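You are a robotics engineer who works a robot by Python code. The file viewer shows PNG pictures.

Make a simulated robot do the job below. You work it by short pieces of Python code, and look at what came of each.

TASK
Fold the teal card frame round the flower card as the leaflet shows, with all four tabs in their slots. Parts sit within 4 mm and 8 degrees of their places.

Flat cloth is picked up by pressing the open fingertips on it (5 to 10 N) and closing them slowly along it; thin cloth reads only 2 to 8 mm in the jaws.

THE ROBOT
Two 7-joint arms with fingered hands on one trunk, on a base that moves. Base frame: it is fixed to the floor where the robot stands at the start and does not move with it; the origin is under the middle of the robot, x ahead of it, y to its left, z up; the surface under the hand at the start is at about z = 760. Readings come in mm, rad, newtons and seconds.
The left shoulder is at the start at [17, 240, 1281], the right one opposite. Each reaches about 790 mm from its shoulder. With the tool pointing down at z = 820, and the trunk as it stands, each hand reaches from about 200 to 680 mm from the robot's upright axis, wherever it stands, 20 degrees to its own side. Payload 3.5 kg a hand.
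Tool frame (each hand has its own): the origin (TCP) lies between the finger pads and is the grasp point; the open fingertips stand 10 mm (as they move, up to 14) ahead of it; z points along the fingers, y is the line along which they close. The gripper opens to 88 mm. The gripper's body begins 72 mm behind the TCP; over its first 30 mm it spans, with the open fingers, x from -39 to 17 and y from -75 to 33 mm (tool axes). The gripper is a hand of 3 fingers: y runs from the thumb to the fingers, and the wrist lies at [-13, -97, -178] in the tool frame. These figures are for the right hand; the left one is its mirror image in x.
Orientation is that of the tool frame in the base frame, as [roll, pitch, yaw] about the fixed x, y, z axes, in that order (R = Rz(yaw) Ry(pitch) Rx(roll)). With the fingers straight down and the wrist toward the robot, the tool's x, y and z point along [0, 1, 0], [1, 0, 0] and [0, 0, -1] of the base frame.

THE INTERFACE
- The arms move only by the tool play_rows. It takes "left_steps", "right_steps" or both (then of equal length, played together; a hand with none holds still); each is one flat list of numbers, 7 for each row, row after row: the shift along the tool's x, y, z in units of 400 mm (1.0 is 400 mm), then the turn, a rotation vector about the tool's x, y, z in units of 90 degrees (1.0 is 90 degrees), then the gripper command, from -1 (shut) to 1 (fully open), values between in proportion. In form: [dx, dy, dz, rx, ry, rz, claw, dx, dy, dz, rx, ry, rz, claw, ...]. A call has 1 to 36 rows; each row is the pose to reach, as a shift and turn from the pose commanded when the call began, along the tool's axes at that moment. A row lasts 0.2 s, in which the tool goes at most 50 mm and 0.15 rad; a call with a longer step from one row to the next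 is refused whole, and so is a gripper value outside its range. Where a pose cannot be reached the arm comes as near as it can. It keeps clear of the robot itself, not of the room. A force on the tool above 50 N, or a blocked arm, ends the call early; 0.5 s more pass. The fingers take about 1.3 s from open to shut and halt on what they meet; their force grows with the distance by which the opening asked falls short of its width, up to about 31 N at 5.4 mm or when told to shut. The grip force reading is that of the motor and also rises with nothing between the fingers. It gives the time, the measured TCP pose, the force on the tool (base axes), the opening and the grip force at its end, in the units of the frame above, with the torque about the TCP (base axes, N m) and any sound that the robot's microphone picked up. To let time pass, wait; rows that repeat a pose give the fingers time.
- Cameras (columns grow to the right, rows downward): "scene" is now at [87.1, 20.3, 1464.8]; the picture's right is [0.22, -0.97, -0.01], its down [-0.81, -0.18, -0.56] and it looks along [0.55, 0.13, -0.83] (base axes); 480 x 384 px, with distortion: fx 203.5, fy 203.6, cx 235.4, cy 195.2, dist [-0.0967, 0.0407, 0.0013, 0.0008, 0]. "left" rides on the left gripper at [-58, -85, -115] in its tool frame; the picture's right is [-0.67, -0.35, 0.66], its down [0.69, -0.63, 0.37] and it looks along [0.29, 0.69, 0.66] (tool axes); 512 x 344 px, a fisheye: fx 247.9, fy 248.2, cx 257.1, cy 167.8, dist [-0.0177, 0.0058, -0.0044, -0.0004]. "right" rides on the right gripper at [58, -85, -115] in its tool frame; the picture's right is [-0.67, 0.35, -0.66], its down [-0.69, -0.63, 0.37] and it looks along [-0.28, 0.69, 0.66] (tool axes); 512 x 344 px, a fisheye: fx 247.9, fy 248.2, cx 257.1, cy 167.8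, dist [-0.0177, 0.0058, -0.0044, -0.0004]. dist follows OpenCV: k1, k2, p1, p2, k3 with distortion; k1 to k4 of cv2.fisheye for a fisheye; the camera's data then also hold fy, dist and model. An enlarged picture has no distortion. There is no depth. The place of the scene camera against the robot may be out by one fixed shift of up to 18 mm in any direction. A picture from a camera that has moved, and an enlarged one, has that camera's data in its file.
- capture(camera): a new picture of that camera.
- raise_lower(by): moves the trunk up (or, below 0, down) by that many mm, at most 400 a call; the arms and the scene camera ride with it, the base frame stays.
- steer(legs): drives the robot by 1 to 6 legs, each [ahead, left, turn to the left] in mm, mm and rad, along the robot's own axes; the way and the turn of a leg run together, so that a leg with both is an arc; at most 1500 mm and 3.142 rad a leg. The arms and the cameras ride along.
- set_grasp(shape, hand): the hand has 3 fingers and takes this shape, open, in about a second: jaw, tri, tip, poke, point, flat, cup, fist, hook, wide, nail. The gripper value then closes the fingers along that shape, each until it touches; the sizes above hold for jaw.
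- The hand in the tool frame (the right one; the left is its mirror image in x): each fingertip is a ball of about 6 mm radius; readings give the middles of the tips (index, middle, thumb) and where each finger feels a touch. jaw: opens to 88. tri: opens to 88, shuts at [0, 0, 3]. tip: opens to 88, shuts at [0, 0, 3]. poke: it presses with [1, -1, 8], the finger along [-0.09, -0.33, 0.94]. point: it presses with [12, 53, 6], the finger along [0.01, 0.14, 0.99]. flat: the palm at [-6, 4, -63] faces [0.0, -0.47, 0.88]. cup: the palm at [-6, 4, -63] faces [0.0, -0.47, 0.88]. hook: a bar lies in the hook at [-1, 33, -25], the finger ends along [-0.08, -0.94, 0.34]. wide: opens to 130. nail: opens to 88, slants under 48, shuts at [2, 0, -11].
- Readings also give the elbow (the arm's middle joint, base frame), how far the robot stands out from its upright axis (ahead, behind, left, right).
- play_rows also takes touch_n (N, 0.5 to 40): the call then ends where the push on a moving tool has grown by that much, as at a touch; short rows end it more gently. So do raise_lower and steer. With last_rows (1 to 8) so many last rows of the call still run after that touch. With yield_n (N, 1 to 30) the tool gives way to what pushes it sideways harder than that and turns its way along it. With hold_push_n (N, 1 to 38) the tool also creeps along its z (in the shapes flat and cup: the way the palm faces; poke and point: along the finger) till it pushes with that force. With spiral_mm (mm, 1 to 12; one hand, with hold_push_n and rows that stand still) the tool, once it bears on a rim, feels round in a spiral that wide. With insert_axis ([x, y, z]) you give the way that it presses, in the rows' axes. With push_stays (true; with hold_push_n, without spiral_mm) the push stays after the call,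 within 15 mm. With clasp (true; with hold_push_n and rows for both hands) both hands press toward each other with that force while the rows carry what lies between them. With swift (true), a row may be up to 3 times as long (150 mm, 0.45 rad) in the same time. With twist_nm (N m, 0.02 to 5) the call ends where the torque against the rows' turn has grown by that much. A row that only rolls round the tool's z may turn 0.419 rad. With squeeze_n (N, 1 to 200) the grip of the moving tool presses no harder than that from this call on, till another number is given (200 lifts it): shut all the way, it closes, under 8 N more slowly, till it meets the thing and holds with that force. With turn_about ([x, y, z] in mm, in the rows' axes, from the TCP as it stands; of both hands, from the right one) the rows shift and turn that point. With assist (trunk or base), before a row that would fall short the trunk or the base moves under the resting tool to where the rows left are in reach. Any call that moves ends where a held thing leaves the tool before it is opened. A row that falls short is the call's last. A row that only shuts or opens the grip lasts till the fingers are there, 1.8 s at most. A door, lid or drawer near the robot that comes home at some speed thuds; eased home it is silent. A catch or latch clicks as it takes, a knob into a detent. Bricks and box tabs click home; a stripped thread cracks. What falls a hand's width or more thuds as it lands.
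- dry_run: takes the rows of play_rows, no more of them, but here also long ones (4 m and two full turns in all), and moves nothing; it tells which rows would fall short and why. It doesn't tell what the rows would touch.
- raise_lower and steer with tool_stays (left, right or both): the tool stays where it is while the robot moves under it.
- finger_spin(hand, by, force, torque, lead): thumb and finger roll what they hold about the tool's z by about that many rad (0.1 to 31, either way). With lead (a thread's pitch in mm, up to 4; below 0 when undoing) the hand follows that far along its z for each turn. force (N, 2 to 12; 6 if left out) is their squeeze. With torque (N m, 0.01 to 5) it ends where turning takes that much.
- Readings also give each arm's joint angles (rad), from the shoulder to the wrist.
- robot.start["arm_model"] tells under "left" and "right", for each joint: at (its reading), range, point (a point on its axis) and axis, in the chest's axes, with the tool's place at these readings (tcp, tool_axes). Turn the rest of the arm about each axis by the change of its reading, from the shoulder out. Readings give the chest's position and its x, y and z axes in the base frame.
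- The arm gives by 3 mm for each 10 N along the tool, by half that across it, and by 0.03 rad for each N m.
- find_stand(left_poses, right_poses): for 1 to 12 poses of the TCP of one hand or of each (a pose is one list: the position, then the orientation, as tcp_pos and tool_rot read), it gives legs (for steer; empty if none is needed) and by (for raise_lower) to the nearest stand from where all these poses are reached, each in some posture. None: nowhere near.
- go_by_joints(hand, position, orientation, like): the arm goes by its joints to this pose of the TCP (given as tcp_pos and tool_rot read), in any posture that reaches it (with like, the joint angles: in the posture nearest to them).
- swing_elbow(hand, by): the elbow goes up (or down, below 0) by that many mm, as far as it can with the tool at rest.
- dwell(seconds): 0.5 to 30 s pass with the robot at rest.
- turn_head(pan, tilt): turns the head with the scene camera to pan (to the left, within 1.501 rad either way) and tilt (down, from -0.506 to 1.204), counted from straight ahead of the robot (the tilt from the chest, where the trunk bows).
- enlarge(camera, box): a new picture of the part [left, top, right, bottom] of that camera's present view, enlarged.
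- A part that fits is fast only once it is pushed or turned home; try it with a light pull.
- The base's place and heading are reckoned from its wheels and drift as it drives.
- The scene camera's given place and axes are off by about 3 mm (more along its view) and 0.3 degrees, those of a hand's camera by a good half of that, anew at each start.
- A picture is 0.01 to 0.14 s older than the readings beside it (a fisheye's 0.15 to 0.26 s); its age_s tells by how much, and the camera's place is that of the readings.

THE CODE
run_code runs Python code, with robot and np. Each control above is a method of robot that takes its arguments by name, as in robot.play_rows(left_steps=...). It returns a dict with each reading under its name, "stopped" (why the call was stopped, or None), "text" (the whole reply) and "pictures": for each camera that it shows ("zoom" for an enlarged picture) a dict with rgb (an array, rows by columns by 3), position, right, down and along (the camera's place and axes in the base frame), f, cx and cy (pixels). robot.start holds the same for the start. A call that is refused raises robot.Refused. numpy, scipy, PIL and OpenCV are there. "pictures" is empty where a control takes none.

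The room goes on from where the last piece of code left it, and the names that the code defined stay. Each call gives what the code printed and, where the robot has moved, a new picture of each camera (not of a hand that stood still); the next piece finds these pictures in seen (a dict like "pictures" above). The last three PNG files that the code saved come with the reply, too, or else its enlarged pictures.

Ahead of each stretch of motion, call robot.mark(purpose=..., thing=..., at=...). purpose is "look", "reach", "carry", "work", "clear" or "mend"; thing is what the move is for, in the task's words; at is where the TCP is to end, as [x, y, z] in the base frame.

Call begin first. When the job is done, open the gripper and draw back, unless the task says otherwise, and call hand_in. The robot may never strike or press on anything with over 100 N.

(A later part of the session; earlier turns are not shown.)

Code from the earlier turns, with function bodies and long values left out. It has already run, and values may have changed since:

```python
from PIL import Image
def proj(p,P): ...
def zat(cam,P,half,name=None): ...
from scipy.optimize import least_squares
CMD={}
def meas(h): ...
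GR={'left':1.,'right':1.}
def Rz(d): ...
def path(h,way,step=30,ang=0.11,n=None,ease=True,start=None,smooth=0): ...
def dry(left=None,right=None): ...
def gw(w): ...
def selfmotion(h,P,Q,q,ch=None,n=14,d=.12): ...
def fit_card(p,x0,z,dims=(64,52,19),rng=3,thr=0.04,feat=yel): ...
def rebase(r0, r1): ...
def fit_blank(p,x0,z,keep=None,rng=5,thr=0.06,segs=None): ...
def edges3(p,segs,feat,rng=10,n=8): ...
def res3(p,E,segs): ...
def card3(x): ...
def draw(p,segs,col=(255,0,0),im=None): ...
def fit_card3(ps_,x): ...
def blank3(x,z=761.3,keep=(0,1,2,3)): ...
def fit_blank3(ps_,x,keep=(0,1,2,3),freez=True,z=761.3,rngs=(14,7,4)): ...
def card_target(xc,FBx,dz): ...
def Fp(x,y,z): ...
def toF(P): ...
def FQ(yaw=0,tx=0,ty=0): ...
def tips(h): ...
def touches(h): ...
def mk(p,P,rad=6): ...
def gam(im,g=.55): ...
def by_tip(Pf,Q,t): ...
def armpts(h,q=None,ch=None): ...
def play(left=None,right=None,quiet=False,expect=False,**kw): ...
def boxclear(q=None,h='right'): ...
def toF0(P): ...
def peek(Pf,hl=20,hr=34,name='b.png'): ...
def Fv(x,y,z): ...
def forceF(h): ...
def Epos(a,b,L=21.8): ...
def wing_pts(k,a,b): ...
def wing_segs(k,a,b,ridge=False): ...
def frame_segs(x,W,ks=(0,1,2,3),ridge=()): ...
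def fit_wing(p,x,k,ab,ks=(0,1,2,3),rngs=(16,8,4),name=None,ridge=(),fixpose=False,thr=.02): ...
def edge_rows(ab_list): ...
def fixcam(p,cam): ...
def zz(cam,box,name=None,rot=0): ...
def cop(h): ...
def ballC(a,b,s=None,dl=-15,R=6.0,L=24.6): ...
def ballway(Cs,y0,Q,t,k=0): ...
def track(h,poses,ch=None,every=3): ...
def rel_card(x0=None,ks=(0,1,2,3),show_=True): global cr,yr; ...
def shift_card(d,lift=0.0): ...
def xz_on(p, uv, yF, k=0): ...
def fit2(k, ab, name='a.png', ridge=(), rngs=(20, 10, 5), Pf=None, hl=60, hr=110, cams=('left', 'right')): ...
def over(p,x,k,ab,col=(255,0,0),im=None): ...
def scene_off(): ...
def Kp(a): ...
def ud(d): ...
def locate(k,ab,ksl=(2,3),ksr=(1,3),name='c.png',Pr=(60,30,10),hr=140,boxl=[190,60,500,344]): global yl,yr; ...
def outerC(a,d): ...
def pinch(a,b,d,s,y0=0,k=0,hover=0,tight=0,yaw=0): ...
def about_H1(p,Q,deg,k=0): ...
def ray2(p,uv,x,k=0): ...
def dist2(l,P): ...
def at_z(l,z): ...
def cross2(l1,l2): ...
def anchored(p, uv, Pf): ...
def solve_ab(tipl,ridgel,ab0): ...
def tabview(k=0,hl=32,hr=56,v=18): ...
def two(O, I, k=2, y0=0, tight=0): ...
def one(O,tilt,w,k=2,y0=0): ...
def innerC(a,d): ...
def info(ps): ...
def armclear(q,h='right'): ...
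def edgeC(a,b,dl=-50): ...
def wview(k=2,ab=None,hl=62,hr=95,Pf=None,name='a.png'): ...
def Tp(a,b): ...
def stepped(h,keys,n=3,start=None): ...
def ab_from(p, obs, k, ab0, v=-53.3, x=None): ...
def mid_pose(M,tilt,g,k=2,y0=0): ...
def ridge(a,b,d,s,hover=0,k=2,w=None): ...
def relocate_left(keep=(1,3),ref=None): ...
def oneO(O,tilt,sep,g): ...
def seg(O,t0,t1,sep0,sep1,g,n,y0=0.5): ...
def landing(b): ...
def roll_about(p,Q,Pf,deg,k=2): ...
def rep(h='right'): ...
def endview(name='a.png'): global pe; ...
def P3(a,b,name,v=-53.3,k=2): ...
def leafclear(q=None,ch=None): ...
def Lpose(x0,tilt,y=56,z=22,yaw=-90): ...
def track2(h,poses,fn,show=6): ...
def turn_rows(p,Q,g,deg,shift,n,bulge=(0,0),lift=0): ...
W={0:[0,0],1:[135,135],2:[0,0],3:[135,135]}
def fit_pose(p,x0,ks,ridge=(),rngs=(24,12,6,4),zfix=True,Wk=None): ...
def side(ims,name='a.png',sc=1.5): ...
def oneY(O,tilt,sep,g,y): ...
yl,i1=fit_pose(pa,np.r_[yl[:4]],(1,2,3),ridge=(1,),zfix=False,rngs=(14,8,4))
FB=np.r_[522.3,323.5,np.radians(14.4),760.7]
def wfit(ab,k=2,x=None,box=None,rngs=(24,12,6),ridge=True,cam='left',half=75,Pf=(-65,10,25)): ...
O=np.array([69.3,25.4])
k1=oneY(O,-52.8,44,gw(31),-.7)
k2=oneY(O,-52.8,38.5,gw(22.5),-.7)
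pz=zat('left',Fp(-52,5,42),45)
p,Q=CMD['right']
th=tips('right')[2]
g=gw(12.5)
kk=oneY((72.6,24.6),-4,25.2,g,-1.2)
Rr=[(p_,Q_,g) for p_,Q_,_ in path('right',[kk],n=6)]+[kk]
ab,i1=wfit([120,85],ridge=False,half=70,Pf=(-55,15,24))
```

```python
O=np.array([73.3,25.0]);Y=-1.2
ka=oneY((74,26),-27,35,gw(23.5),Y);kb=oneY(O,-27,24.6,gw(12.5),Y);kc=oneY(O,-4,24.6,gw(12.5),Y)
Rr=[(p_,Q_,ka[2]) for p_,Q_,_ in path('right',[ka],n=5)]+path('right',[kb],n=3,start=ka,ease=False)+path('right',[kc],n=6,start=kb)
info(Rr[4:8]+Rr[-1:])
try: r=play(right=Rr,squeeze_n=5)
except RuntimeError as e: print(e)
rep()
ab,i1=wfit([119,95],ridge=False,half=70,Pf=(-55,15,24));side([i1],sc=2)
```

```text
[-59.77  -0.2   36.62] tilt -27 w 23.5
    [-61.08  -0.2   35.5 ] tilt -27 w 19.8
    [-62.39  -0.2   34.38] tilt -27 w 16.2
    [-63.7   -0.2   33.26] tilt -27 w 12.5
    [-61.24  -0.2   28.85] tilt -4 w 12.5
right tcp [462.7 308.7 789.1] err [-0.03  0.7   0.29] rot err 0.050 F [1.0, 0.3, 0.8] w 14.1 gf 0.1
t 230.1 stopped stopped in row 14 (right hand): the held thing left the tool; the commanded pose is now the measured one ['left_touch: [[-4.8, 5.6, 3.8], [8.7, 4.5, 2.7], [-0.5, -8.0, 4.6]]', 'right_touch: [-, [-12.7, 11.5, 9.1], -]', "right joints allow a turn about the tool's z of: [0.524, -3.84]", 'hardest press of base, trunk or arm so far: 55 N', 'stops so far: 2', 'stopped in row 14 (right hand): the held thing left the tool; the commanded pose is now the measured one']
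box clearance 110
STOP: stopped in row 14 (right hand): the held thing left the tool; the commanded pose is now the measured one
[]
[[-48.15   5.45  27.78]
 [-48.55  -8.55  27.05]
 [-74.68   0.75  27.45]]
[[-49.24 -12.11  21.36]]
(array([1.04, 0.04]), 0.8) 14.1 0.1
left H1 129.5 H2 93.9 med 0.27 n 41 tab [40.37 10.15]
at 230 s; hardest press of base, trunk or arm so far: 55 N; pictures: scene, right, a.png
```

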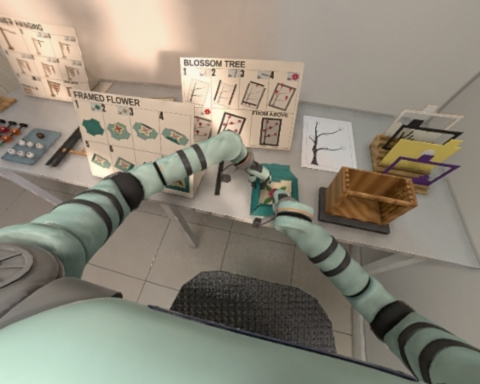

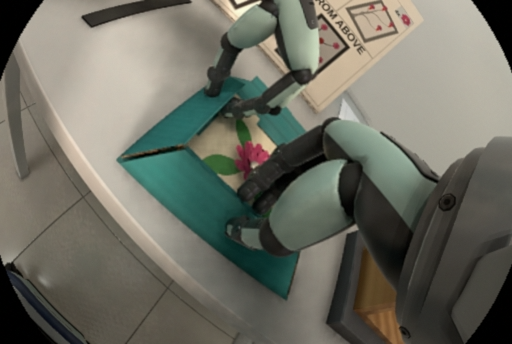

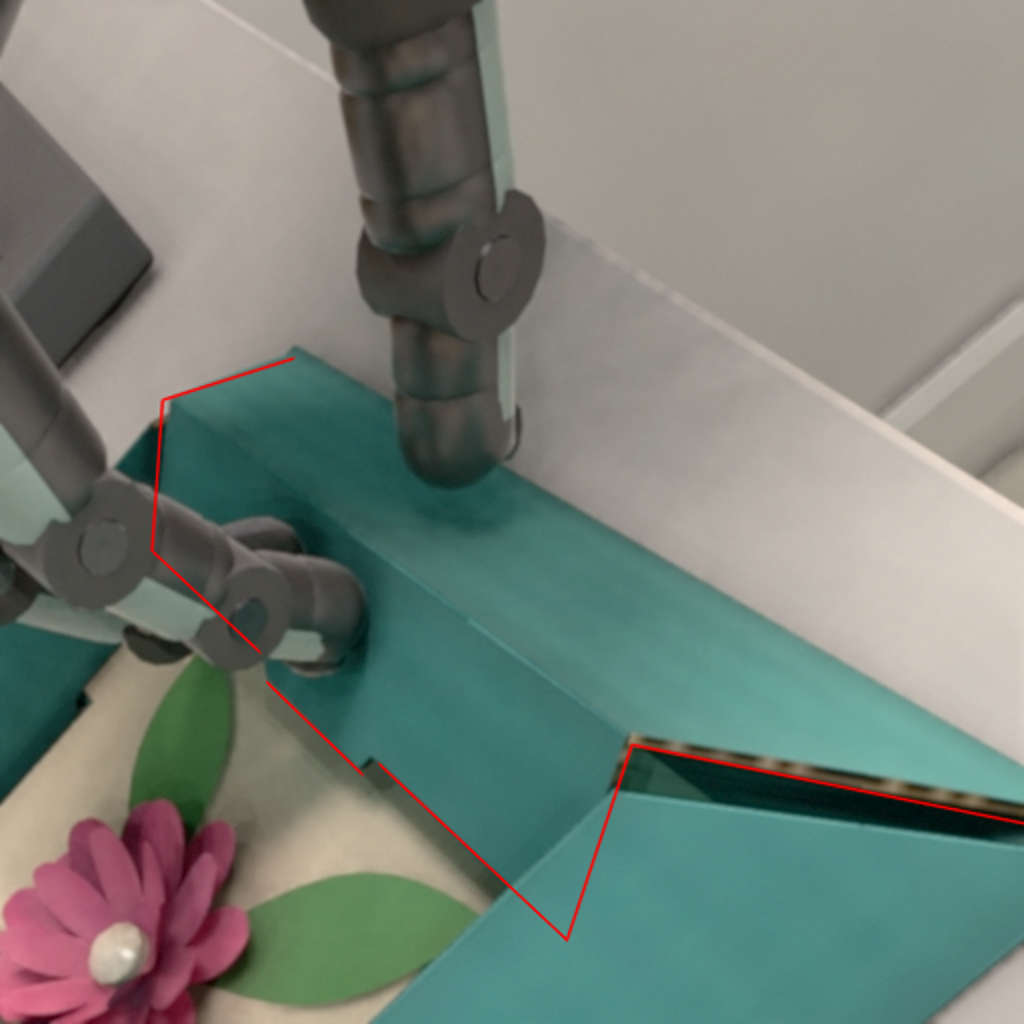

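```python
O=np.array([71.6,25.2])
ka=oneY(O,-19,26.3,gw(14),Y)
Rr=path('right',[ka],n=4);Rr=[(a,b,GR['right']) for a,b,_ in Rr[:1]]+[(a,b,gw(15.6)) for a,b,_ in Rr[1:]]
ka=oneY(O,-19,27.4,gw(15.6),Y);Rr[-1]=ka
kb=oneY(O+[.3,-.3],-4,24.4,gw(12.4),Y)
Rr+=stepped('right',[kb],n=4,start=ka)
info(Rr)
try: r=play(right=Rr,squeeze_n=5)
except RuntimeError as e: print(e)
rep()
ab,i1=wfit([123,95],ridge=False,half=70,Pf=(-55,15,24));side([i1],sc=2)
```

```text
[-61.14   0.34  30.25] tilt -7 w 12.5
    [-60.78   0.14  31.01] tilt -12 w 15.6
    [-60.41  -0.06  31.77] tilt -16 w 15.6
    [-59.62  -0.2   32.5 ] tilt -19 w 15.6
    [-59.7   -0.2   31.56] tilt -15 w 15.6
    [-59.78  -0.2   30.62] tilt -11 w 15.6
    [-59.86  -0.2   29.68] tilt -8 w 12.4
    [-59.94  -0.2   28.74] tilt -4 w 12.4
right tcp [465.4 307.6 787.4] err [ 1.11 -0.8  -0.74] rot err 0.007 F [0.4, 0.5, 1.5] w 12.2 gf 2.8
t 232.2 stopped None ['left_touch: [[-5.4, 5.4, 3.0], [8.9, 5.7, 2.6], [0.4, -8.4, 4.9]]', 'right_touch: [[5.9, 6.9, 6.4], [-12.3, 9.1, 8.8], [-0.3, -6.1, 4.7]]', "right joints allow a turn about the tool's z of: [0.524, -3.84]", 'hardest press of base, trunk or arm so far: 55 N', 'stops so far: 2']
box clearance 110
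[]
[[-49.21   3.5   26.24]
 [-47.1  -10.71  26.58]
 [-69.04  -1.6   25.74]]
[[-51.73   4.61  22.07]
 [-49.47 -13.6   19.82]
 [-64.85  -1.52  22.91]]
(array([0.51, 0.38]), 1.5) 12.2 2.8
left H1 123.5 H2 96.9 med 0.34 n 43 tab [42.38 13.24]
at 232 s; hardest press of base, trunk or arm so far: 55 N; pictures: scene, a.png
```

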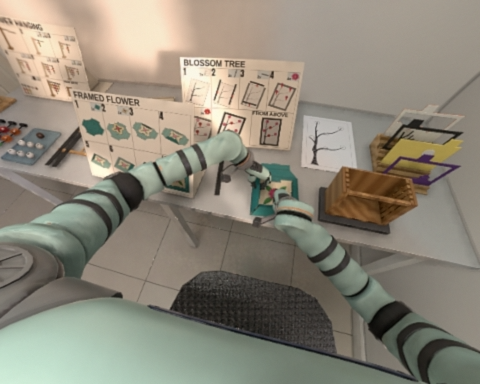

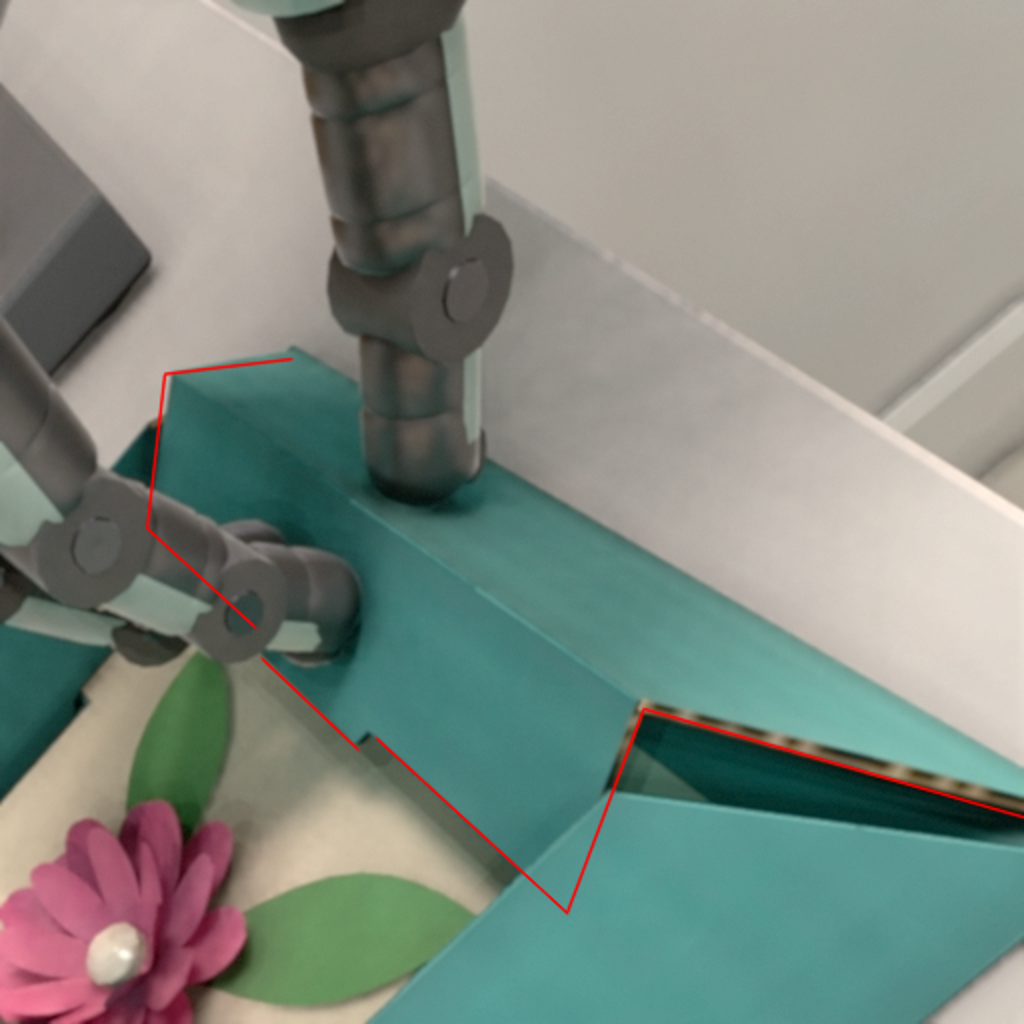

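```python
p,Q=CMD['right']
kc=mid_pose(np.array([62.3,23.6]),14,gw(7.5),y0=-.2)
Rr=stepped('right',[kc],n=5)+[kc]
Rr=[(a,b,kc[2]) for a,b,_ in Rr]
info([(p,Q,GR['right']),kc])
try: r=play(right=Rr,squeeze_n=4.5)
except RuntimeError as e: print(e)
rep()
ab,i1=wfit([122,120],ridge=False,half=55,Pf=(-55,15,16));side([i1],sc=2)
```

```text
[-59.94  -0.2   28.74] tilt -4 w 12.4
    [-61.57   0.8   26.51] tilt 14 w 7.5
right tcp [462.9 308.8 786.9] err [ 0.44 -0.16  0.99] rot err 0.008 F [0.6, -0.2, 2.8] w 7.0 gf 1.1
t 233.9 stopped None ['left_touch: [[-4.8, 4.8, 3.1], [8.4, 5.3, 2.8], [0.9, -7.4, 5.0]]', 'right_touch: [[4.9, 4.3, 4.7], [-9.3, 4.3, 4.6], [0.4, -3.2, 4.6]]', "right joints allow a turn about the tool's z of: [0.698, -2.793]", 'hardest press of base, trunk or arm so far: 55 N', 'stops so far: 2']
box clearance 86
[]
[[-53.67   5.5   21.47]
 [-53.15  -9.    21.52]
 [-70.48   1.28  28.31]]
[[-58.21   5.47  21.9 ]
 [-58.1   -8.73  21.96]
 [-65.43   0.92  23.83]]
(array([ 0.53, -0.34]), 2.8) 7.0 1.1
left H1 121.2 H2 123.5 med 0.34 n 32 tab [51.79  7.67]
at 234 s; hardest press of base, trunk or arm so far: 55 N; pictures: scene, right, a.png
```

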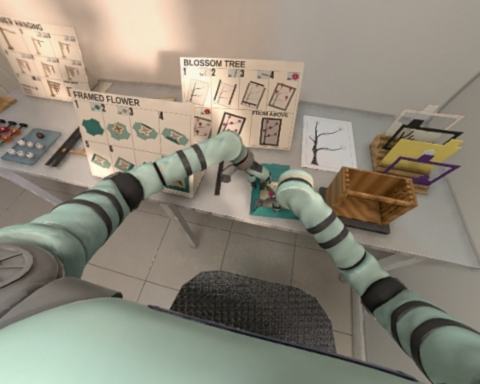

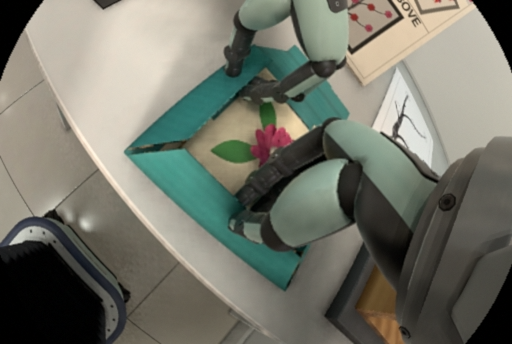

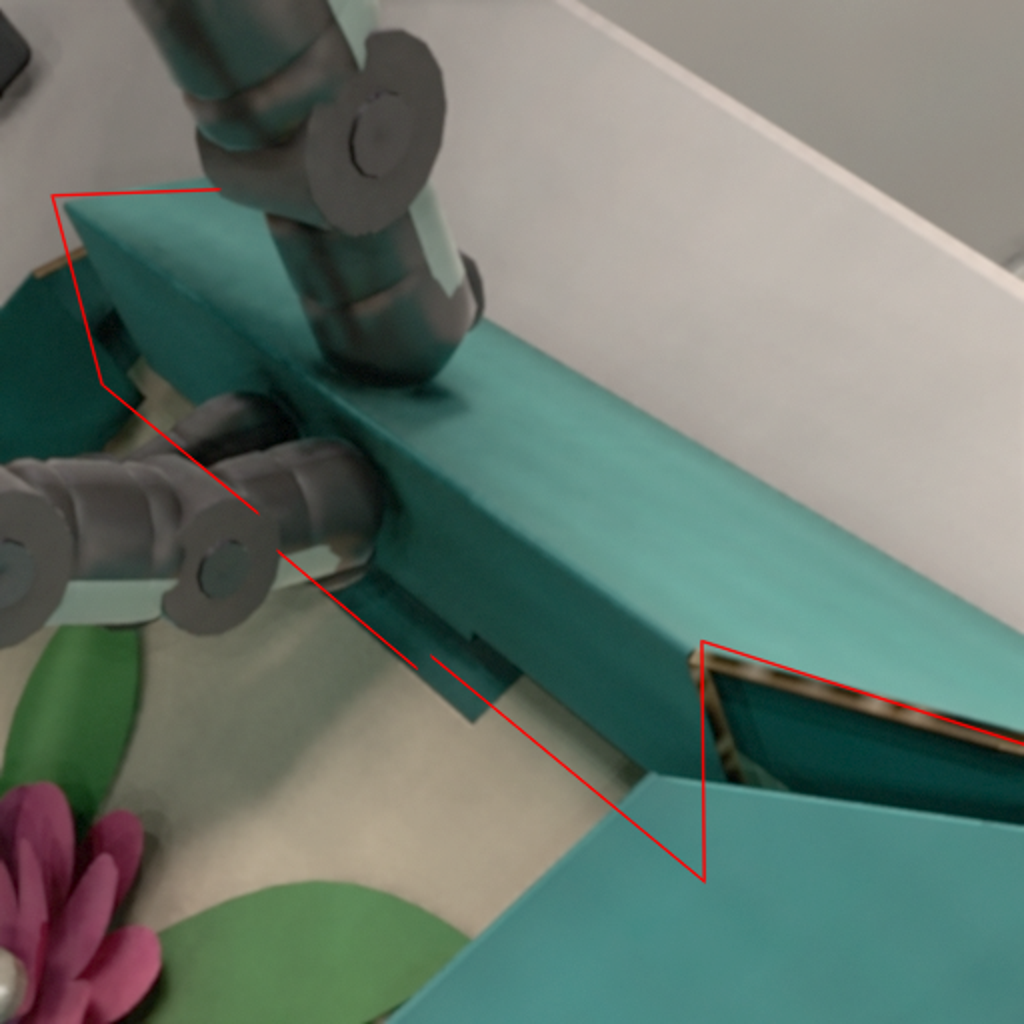

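```python
pa=zz('left',[200,40,450,290]);W[2]=[122,135]
yl,i1=fit_pose(pa,np.r_[yl[:4]],(1,3),ridge=(1,),zfix=False,rngs=(10,6,4))
pz=zat('left',Fp(-56,28,10),30);Image.fromarray(gam(pz['rgb'],.55)).resize((1024,1024),Image.BICUBIC).save('a.png')
side([i1],'b.png',sc=2)
```

```text
fit [522.04 325.06] deg 13.73 z 766.6 med 0.47 n 74
at 234 s; hardest press of base, trunk or arm so far: 55 N; pictures: a.png, b.png
```

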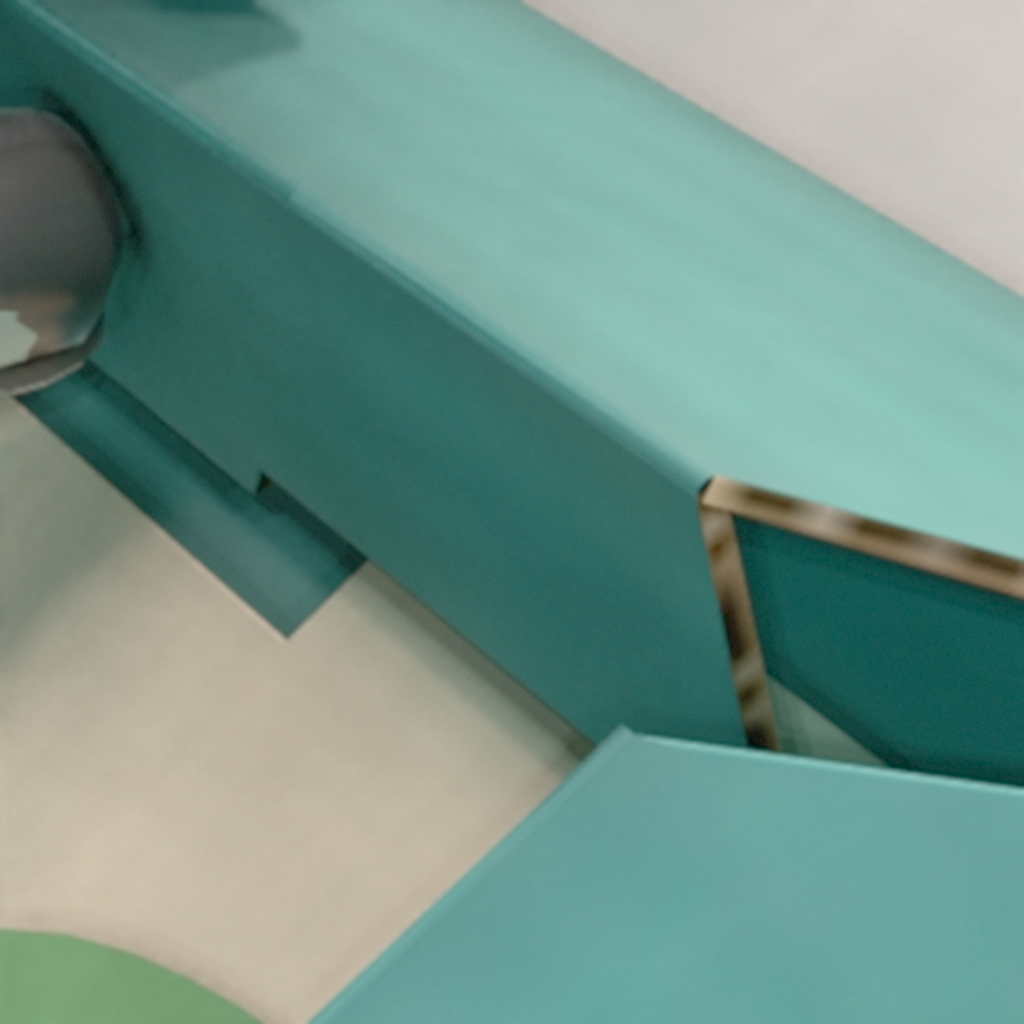

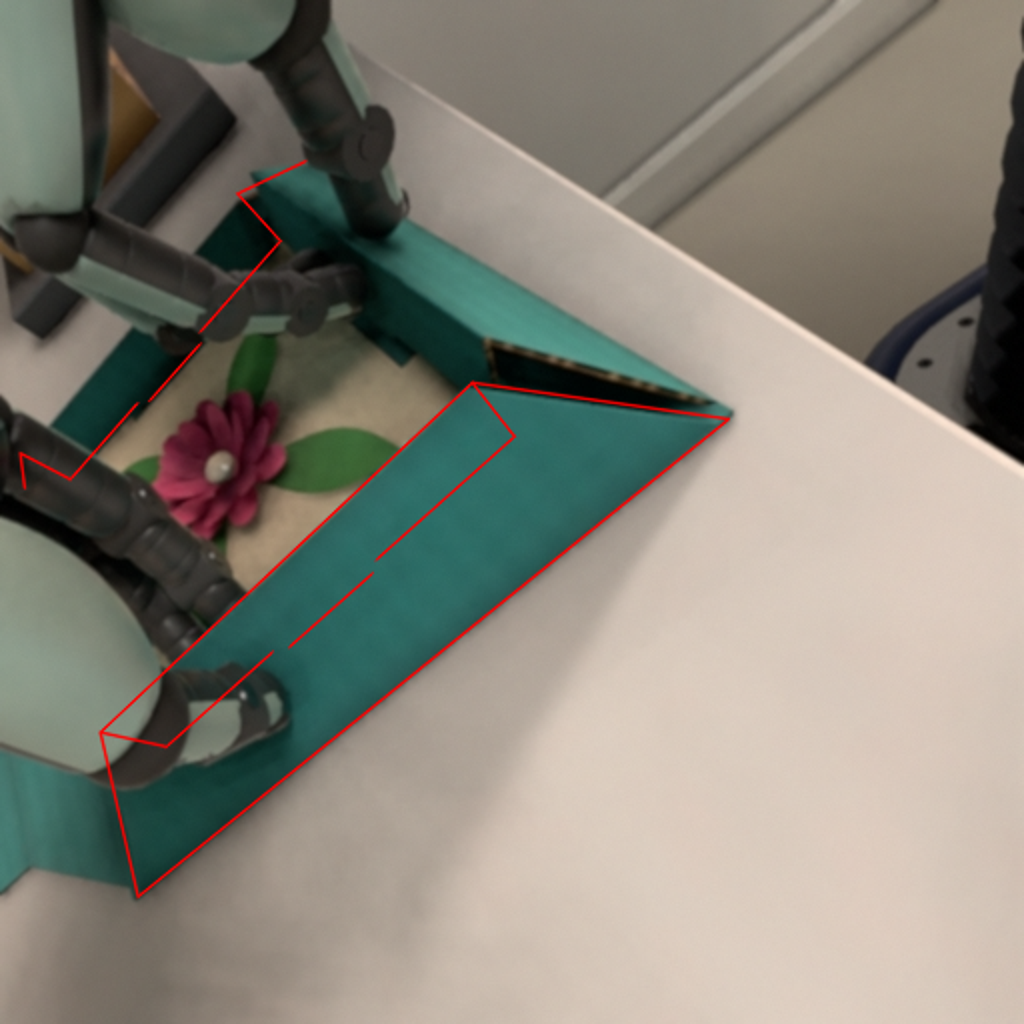

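```python
def Wp(x,q): return Rz(np.degrees(x[2]))@np.array(q,float)+np.r_[x[:2],x[3]]
def near_pt(a,b,s,y,off=0):
    K=np.array([80,0])+34.2*ud(a);q=K+s*ud(a+b)+off*ud(a+b-90);return np.array([-q[0],y,q[1]])
def solve_ab(p,x,K=None,root=None,tabc=None,edge=None,ridgeK=None,notch=None,shoulder=None,ab0=(123,135)):
    def f(v):
        a,b=v[:2];sh=v[2:4];P=lambda q: proj(p,Wp(x,q))[0]*2+sh;R=[]
        if K: R+=list(P(near_pt(a,b,0,53.3))-K)
        def line(q1,q2,uv):
            A,B=P(q1),P(q2);t=(B-A)/np.linalg.norm(B-A);d=np.array(uv)-A;return t[0]*d[1]-t[1]*d[0]
        if tabc: R+=[line(near_pt(a,b,24.6,0,.65),near_pt(a,b,24.6,14,.65),tabc)]
        if root: R+=[line(near_pt(a,b,21.6,10,.65),near_pt(a,b,21.6,50,.65),root)]
        if shoulder: R+=[line(near_pt(a,b,21.6,10,.65),near_pt(a,b,21.6,50,.65),shoulder)]
        if edge: R+=[line(near_pt(a,b,0,53.3),near_pt(a,b,21.6,53.3),edge)]
        if ridgeK: R+=list(P([-53.3,55.7,24.8])-ridgeK)
        if notch: R+=list(.4*(P([-52.8,19,2.0])-notch))
        return R
    so=least_squares(f,np.r_[ab0,0,0]);print('H1 %.1f H2 %.1f'%tuple(so.x[:2]),'shift',so.x[2:],'res',so.fun,'tab',Tp(*so.x[:2]),'lands',landing(so.x[1]));return so.x[:2]
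kw=dict(K=(712,495),root=(263,473),tabc=(256,492),edge=(762,748),shoulder=(590,738))
ab=solve_ab(pz,yl,ridgeK=(627,730),notch=(287,638),**kw)
ab=solve_ab(pz,yl,ridgeK=(627,730),**kw)
ab=solve_ab(pz,yl,notch=(287,638),**kw)
print([proj(pz,Wp(yl,q))[0]*2 for q in ([-54.3,16,.65],[-57.7,16,.65],[-54.3,0,.65],[-57.7,0,.65],[-52.8,19,2])])
```

```text
H1 124.3 H2 131.4 shift [-8.64 43.14] res [ -4.42  -1.22  -4.64   0.9    0.08   5.53  -5.67   5.03  17.59 -13.38] tab [54.66  5.08] lands 54.271453285230905
H1 124.7 H2 130.7 shift [-3.53 36.93] res [-2.61 -0.39 -4.42  1.24 -0.51  5.67 -0.56 -1.18] tab [54.32  4.97] lands 53.954919346446175
H1 122.0 H2 134.9 shift [-29.52  77.32] res [-8.   -2.53 -6.57 -1.44  2.25  8.19  9.23  0.3 ] tab [56.29  5.68] lands 55.76088277006773
[array([341.5 , 523.91]), array([395.44, 470.43]), array([169.37, 381.48]), array([218.98, 330.53]), array([339.61, 561.43])]
at 234 s; hardest press of base, trunk or arm so far: 55 N; pictures: none, as the robot has not moved
```

```python
pq=zat('left',Fp(-55,14,4),17);im=pq['rgb'].astype(float)
im=np.clip((im-10)/75,0,1)**.8*255;Image.fromarray(im.astype(np.uint8)).resize((1024,1024),Image.BICUBIC).save('a.png')
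pb=zz('right',[110,20,360,300]);W[2]=[124,131]
yr,i2=fit_pose(pb,np.r_[FB[:3],761],(1,2),ridge=(1,2),zfix=False,rngs=(12,6,4));side([i2],'b.png',sc=2)
```

```text
fit [521.19 322.22] deg 13.69 z 764.6 med 0.60 n 125
at 234 s; hardest press of base, trunk or arm so far: 55 N; pictures: a.png, b.png
```

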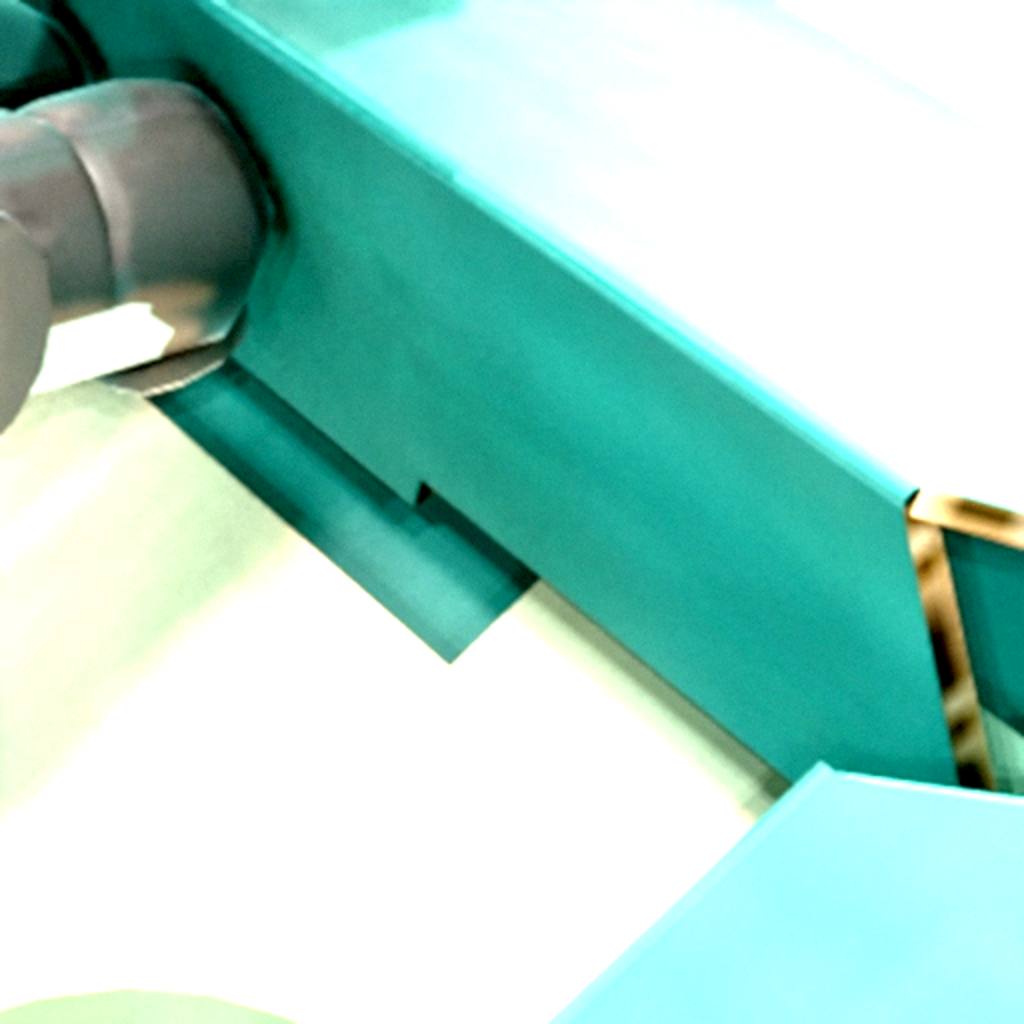

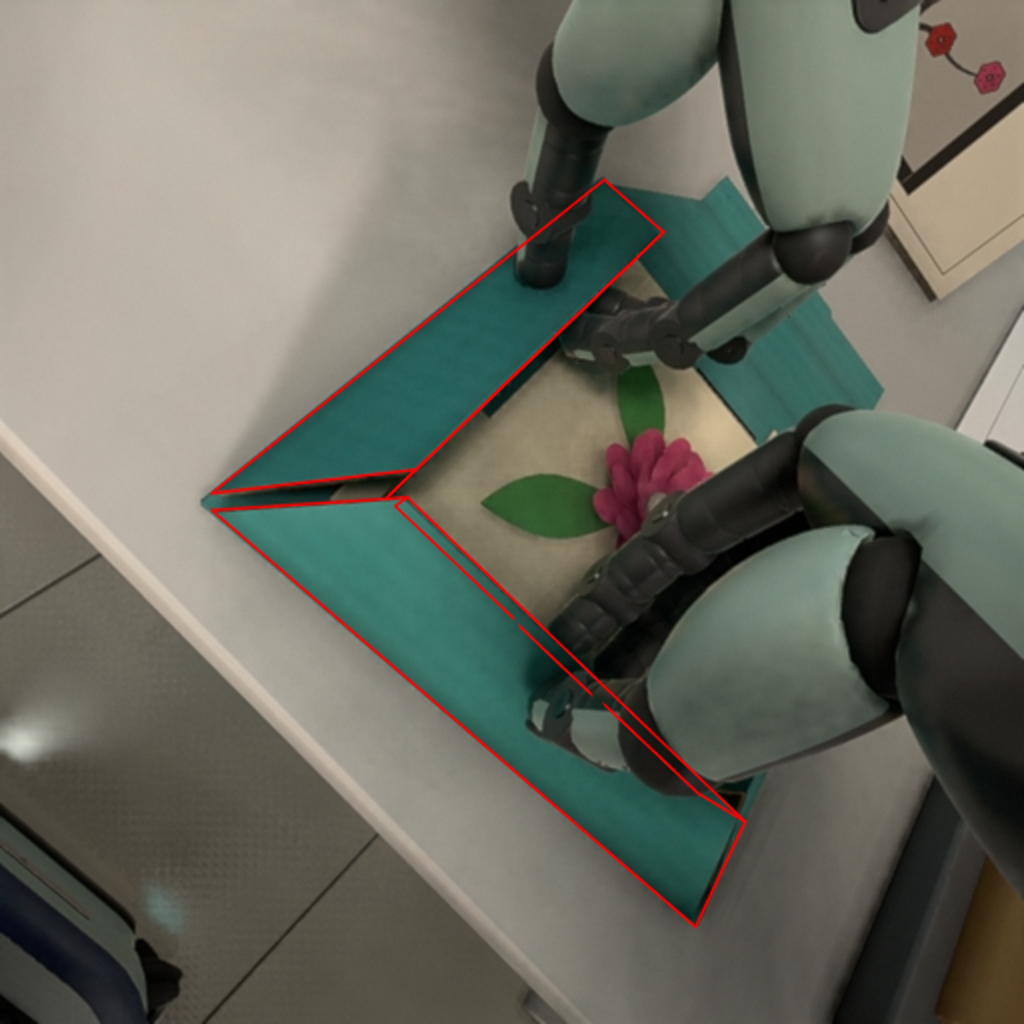

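```python
FB=np.r_[521.4,322.9,np.radians(13.9),760.7]
p,Q=CMD['right'];g=GR['right']
Rr=[(*about_H1(p,Q,d,k=2),g) for d in (2,4.5,7,9,10,10)]
Rr=[(a+Fv(-.3,0,-.5)*min(1,i/3),b,c) for i,(a,b,c) in enumerate(Rr)]
robot.mark(purpose='work',thing='left tab of the teal card frame',at=list(Rr[-1][0]))
try: r=play(right=Rr,squeeze_n=4.5)
except RuntimeError as e: print(e)
rep()
pz=zat('left',Fp(-56,28,10),30);Image.fromarray(gam(pz['rgb'],.55)).resize((1024,1024),Image.BICUBIC).save('a.png')
```

```text
right tcp [467.3 311.1 782.4] err [1.06 1.2  0.76] rot err 0.004 F [0.2, 0.3, 1.6] w 7.6 gf 0.9
t 235.8 stopped None ['left_touch: [[-4.8, 5.5, 3.1], [9.1, 5.5, 3.0], [0.0, -7.4, 4.7]]', 'right_touch: [[4.0, 3.8, 6.1], -, [-0.1, -4.7, 4.3]]', "right joints allow a turn about the tool's z of: [0.873, -2.094]", 'hardest press of base, trunk or arm so far: 55 N', 'stops so far: 2']
box clearance 59
[]
[[-49.07   5.89  16.79]
 [-48.4   -8.01  15.81]
 [-66.07   1.34  25.47]]
[[-54.4    5.54  15.87]
 [-61.39   1.38  20.98]]
(array([0.27, 0.24]), 1.6) 7.6 0.9
at 236 s; hardest press of base, trunk or arm so far: 55 N; pictures: scene, right, a.png
```

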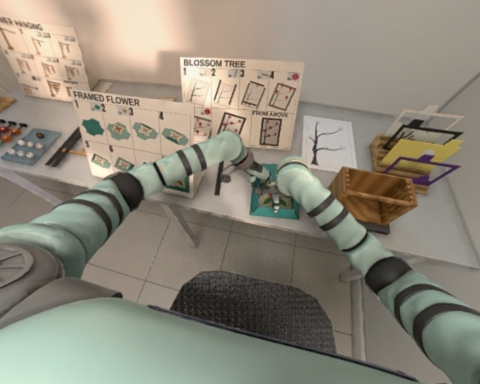

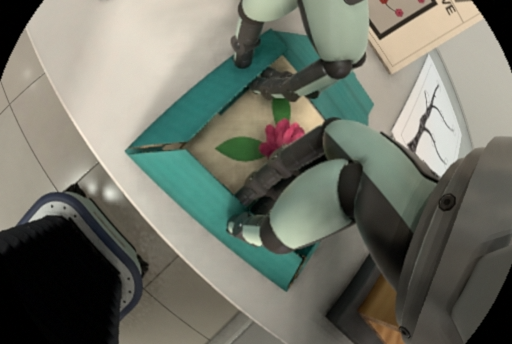

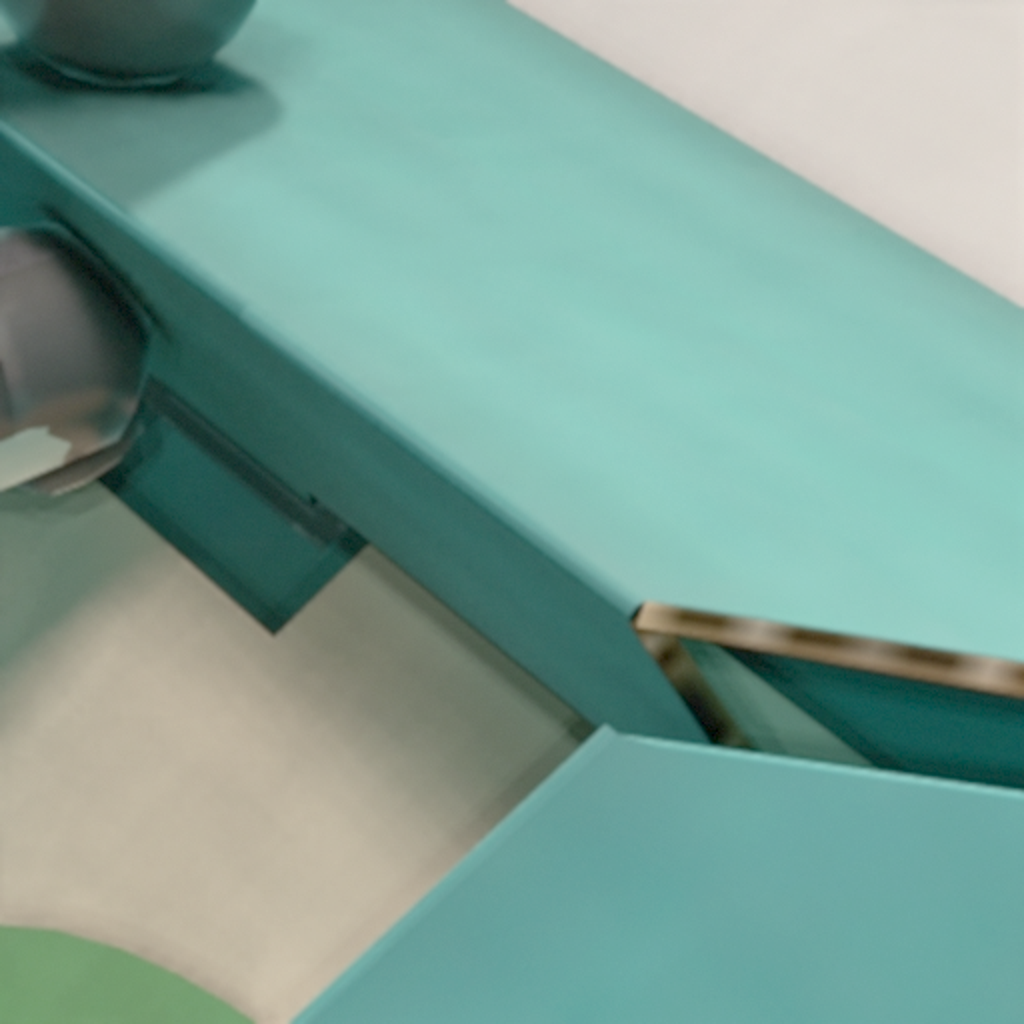

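```python
ab=solve_ab(pz,yl,ridgeK=(605,728),K=(645,618),root=(313,495),tabc=(312,507),edge=(730,740),shoulder=(590,725))
p,Q=CMD['right'];g=GR['right']
Rr=[(p+Fv(.35,0,-1)*d,Q,g) for d in (.8,1.6,2.2,2.2)]
if 132<ab[1]<139:
    try: r=play(right=Rr,squeeze_n=6)
    except RuntimeError as e: print(e)
    rep()
    pz=zat('left',Fp(-56,28,10),30);Image.fromarray(gam(pz['rgb'],.55)).resize((1024,1024),Image.BICUBIC).save('a.png')
```

```text
H1 132.5 H2 136.8 shift [-6.17 39.55] res [-3.22 -1.28 -1.53 -1.89  3.58 -0.68  3.68  1.01] tab [56.59  1.26] lands 56.57971544285982
right tcp [467.8 311.8 779.9] err [0.81 1.72 0.46] rot err 0.003 F [0.6, -0.7, 3.8] w 6.2 gf 0.2
t 236.7 stopped None ['left_touch: [[-4.5, 5.8, 2.9], [10.0, 5.0, 2.8], [-0.4, -7.5, 4.9]]', 'right_touch: [[4.1, 5.0, 6.1], -, [-0.5, -6.1, 3.9]]', "right joints allow a turn about the tool's z of: [0.873, -2.094]", 'heard: click', 'hardest press of base, trunk or arm so far: 55 N', 'stops so far: 2']
box clearance 58
['heard: click']
[[-49.01   6.44  13.92]
 [-47.74  -7.45  13.31]
 [-66.27   2.5   21.79]]
[[-52.63   6.21  12.89]
 [-61.85   1.54  19.4 ]]
(array([ 0.41, -0.82]), 3.8) 6.2 0.2
at 237 s; hardest press of base, trunk or arm so far: 55 N; pictures: scene, a.png
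```

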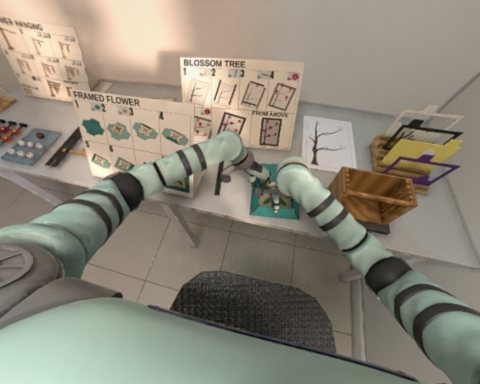

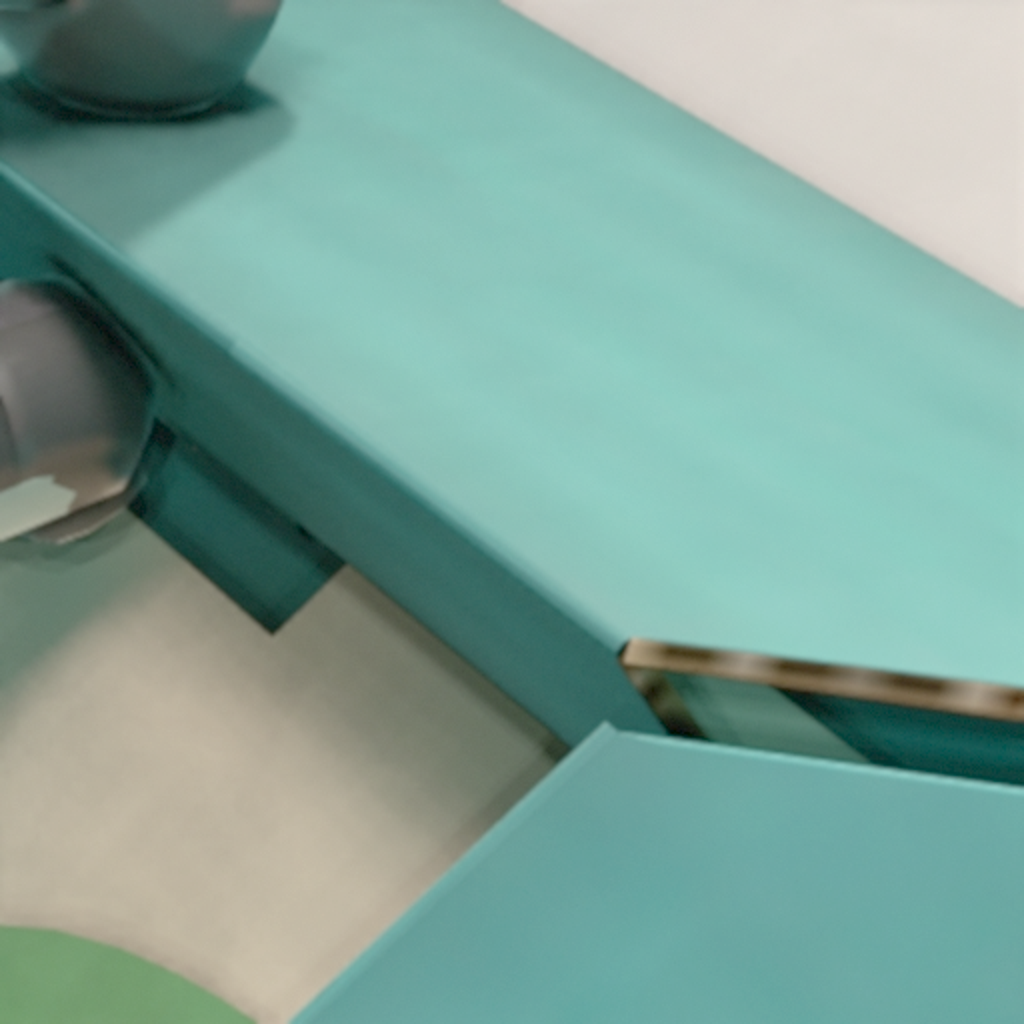

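```python
W={0:[0,0],1:[135,135],2:[135,135],3:[135,135]}
DEG=90
pm,Qm=meas('right');p,Q=CMD['right'];g0=gw(0);p0=np.r_[pm[:2],p[2]]
Rr=[(p,Q,GR['right'])]*3+[(p+(p0-p)*.5+[0,0,.4],Q,g0),(p0+[0,0,1.0],Q,g0),(p0+[0,0,1.8],Q,g0)]+turn_rows(p0+[0,0,1.8],Q,g0,DEG,(3,4),20,lift=1.4)
pl,Ql=CMD['left'];ph,Qh=Lpose(20,0,y=84,z=56)
Ll=[(pl+[0,0,2.5],Ql,gw(16)),(pl+[0,0,5],Ql,gw(22))]+path('left',[(pl+[0,0,22],Ql,gw(26)),(ph,Qh,gw(28))],n=9,smooth=.2,start=(pl+[0,0,5],Ql,gw(22)))
track2('left',Ll,leafclear);track2('right',Rr,boxclear)
d=dry(left=Ll+[Ll[-1]]*(len(Rr)-len(Ll)),right=Rr)
```

```text
left clear [57. 58. 59. 60. 62. 62. 61. 59. 57. 55. 54. 54.] min 54 margin 0.90 err 0.0 [ 0.85  0.6  -0.83  1.46  1.72 -1.27 -0.41]
right clear [58. 58. 51. 35. 19. 12. 12. 12.] min 12 margin 0.61 err 0.0 [ 0.89  0.33 -0.77  1.28  1.5  -1.79 -0.31]
every row is in reach
left fingertips at the last pose, as now bent (base frame): [[518.0, 399.0, 808.0], [532.0, 403.0, 808.0], [518.0, 420.0, 807.0]]
right fingertips at the last pose, as now bent (base frame): [[529.0, 278.0, 775.0], [542.0, 283.0, 775.0], [538.0, 263.0, 784.0]]
at 237 s; hardest press of base, trunk or arm so far: 55 N; pictures: scene
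```

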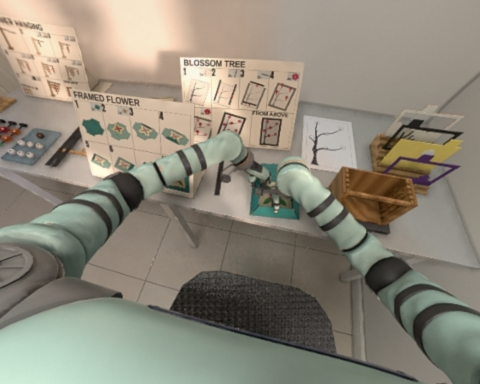

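```python
SH=(3,16)
Rr=Rr[:6]+turn_rows(p0+[0,0,1.8],Q,g0,DEG,SH,20,lift=1.4,bulge=(0,3))
ph,Qh=Lpose(22,0,y=98,z=56)
Ll=Ll[:2]+path('left',[(pl+[0,0,22],Ql,gw(26)),(ph,Qh,gw(28))],n=10,smooth=.2,start=(pl+[0,0,5],Ql,gw(22)))
track2('left',Ll,leafclear);track2('right',Rr,boxclear)
robot.mark(purpose='work',thing='teal card frame (turn it to bring the right wing to the table edge)',at=list(Rr[-1][0]))
FBn=FB.copy();FBn[:2]=Fp(*SH,0)[:2];FBn[2]=FB[2]+np.radians(DEG-90)
try: r=play(left=Ll,right=Rr,squeeze_n=7)
except RuntimeError as e: print(e)
FB=FBn;W={1:[0,0],0:[135,135],2:[135,135],3:[135,135]};rep()
pb=zz('right',[110,0,400,310]);s=zat('scene',Fp(0,20,0),60)
ys,i3=fit_pose(s,np.r_[FB[:3]+[9,-3,0],748],(0,1,2,3),zfix=False,rngs=(30,16,8,4));print('scene ->',ys[:2]+[-9,2.5])
yr,i2=fit_pose(pb,np.r_[ys[:3]+[-9,2.5,0],761],(1,2,3),ridge=(3,2),zfix=False)
print(FB[:2],np.degrees(FB[2]));side([i2,i3])
```

```text
left clear [57. 59. 62. 58. 52. 47. 45.] min 45 margin 0.90 err 0.0 [ 0.84  0.63 -0.82  1.47  1.75 -1.28 -0.43]
right clear [58. 58. 51. 36. 20. 14. 14. 14.] min 13 margin 0.61 err 0.0 [ 0.91  0.3  -0.78  1.26  1.49 -1.79 -0.29]
left tcp [521.2 422.3 811.6] err [ 1.99 -1.02 -3.8 ] rot err 0.005 F [-0.5, 0.7, -0.4] w 27.5 gf 0.0
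right tcp [532.9 286.3 781.8] err [ 1.33  0.75 -0.84] rot err 0.004 F [-0.3, -0.2, -0.6] w 5.6 gf 7.6
t 242.2 stopped None ['right_touch: [[4.7, 4.3, 5.1], [-8.6, 3.4, 5.0], [-0.2, -4.8, 3.7]]', "left joints allow a turn about the tool's z of: [2.443, -2.094]", "right joints allow a turn about the tool's z of: [2.269, -0.873]", 'hardest press of base, trunk or arm so far: 55 N', 'stops so far: 2']
box clearance 14
[]
[[ -5.1  -47.97  16.52]
 [  8.5  -47.78  15.97]
 [  0.04 -63.78  24.44]]
[[ -5.37 -52.47  16.01]
 [  7.93 -53.17  16.41]
 [ -0.4  -60.18  20.98]]
(array([-0.34, -0.12]), -0.6) 5.6 7.6
fit [530.72 337.6 ] deg 13.18 z 748.5 med 0.33 n 145
scene -> [521.72 340.1 ]
fit [522.57 340.72] deg 12.58 z 763.6 med 0.30 n 163
[520.47 339.15] 13.9
at 242 s; hardest press of base, trunk or arm so far: 55 N; pictures: scene, right, left, a.png
```

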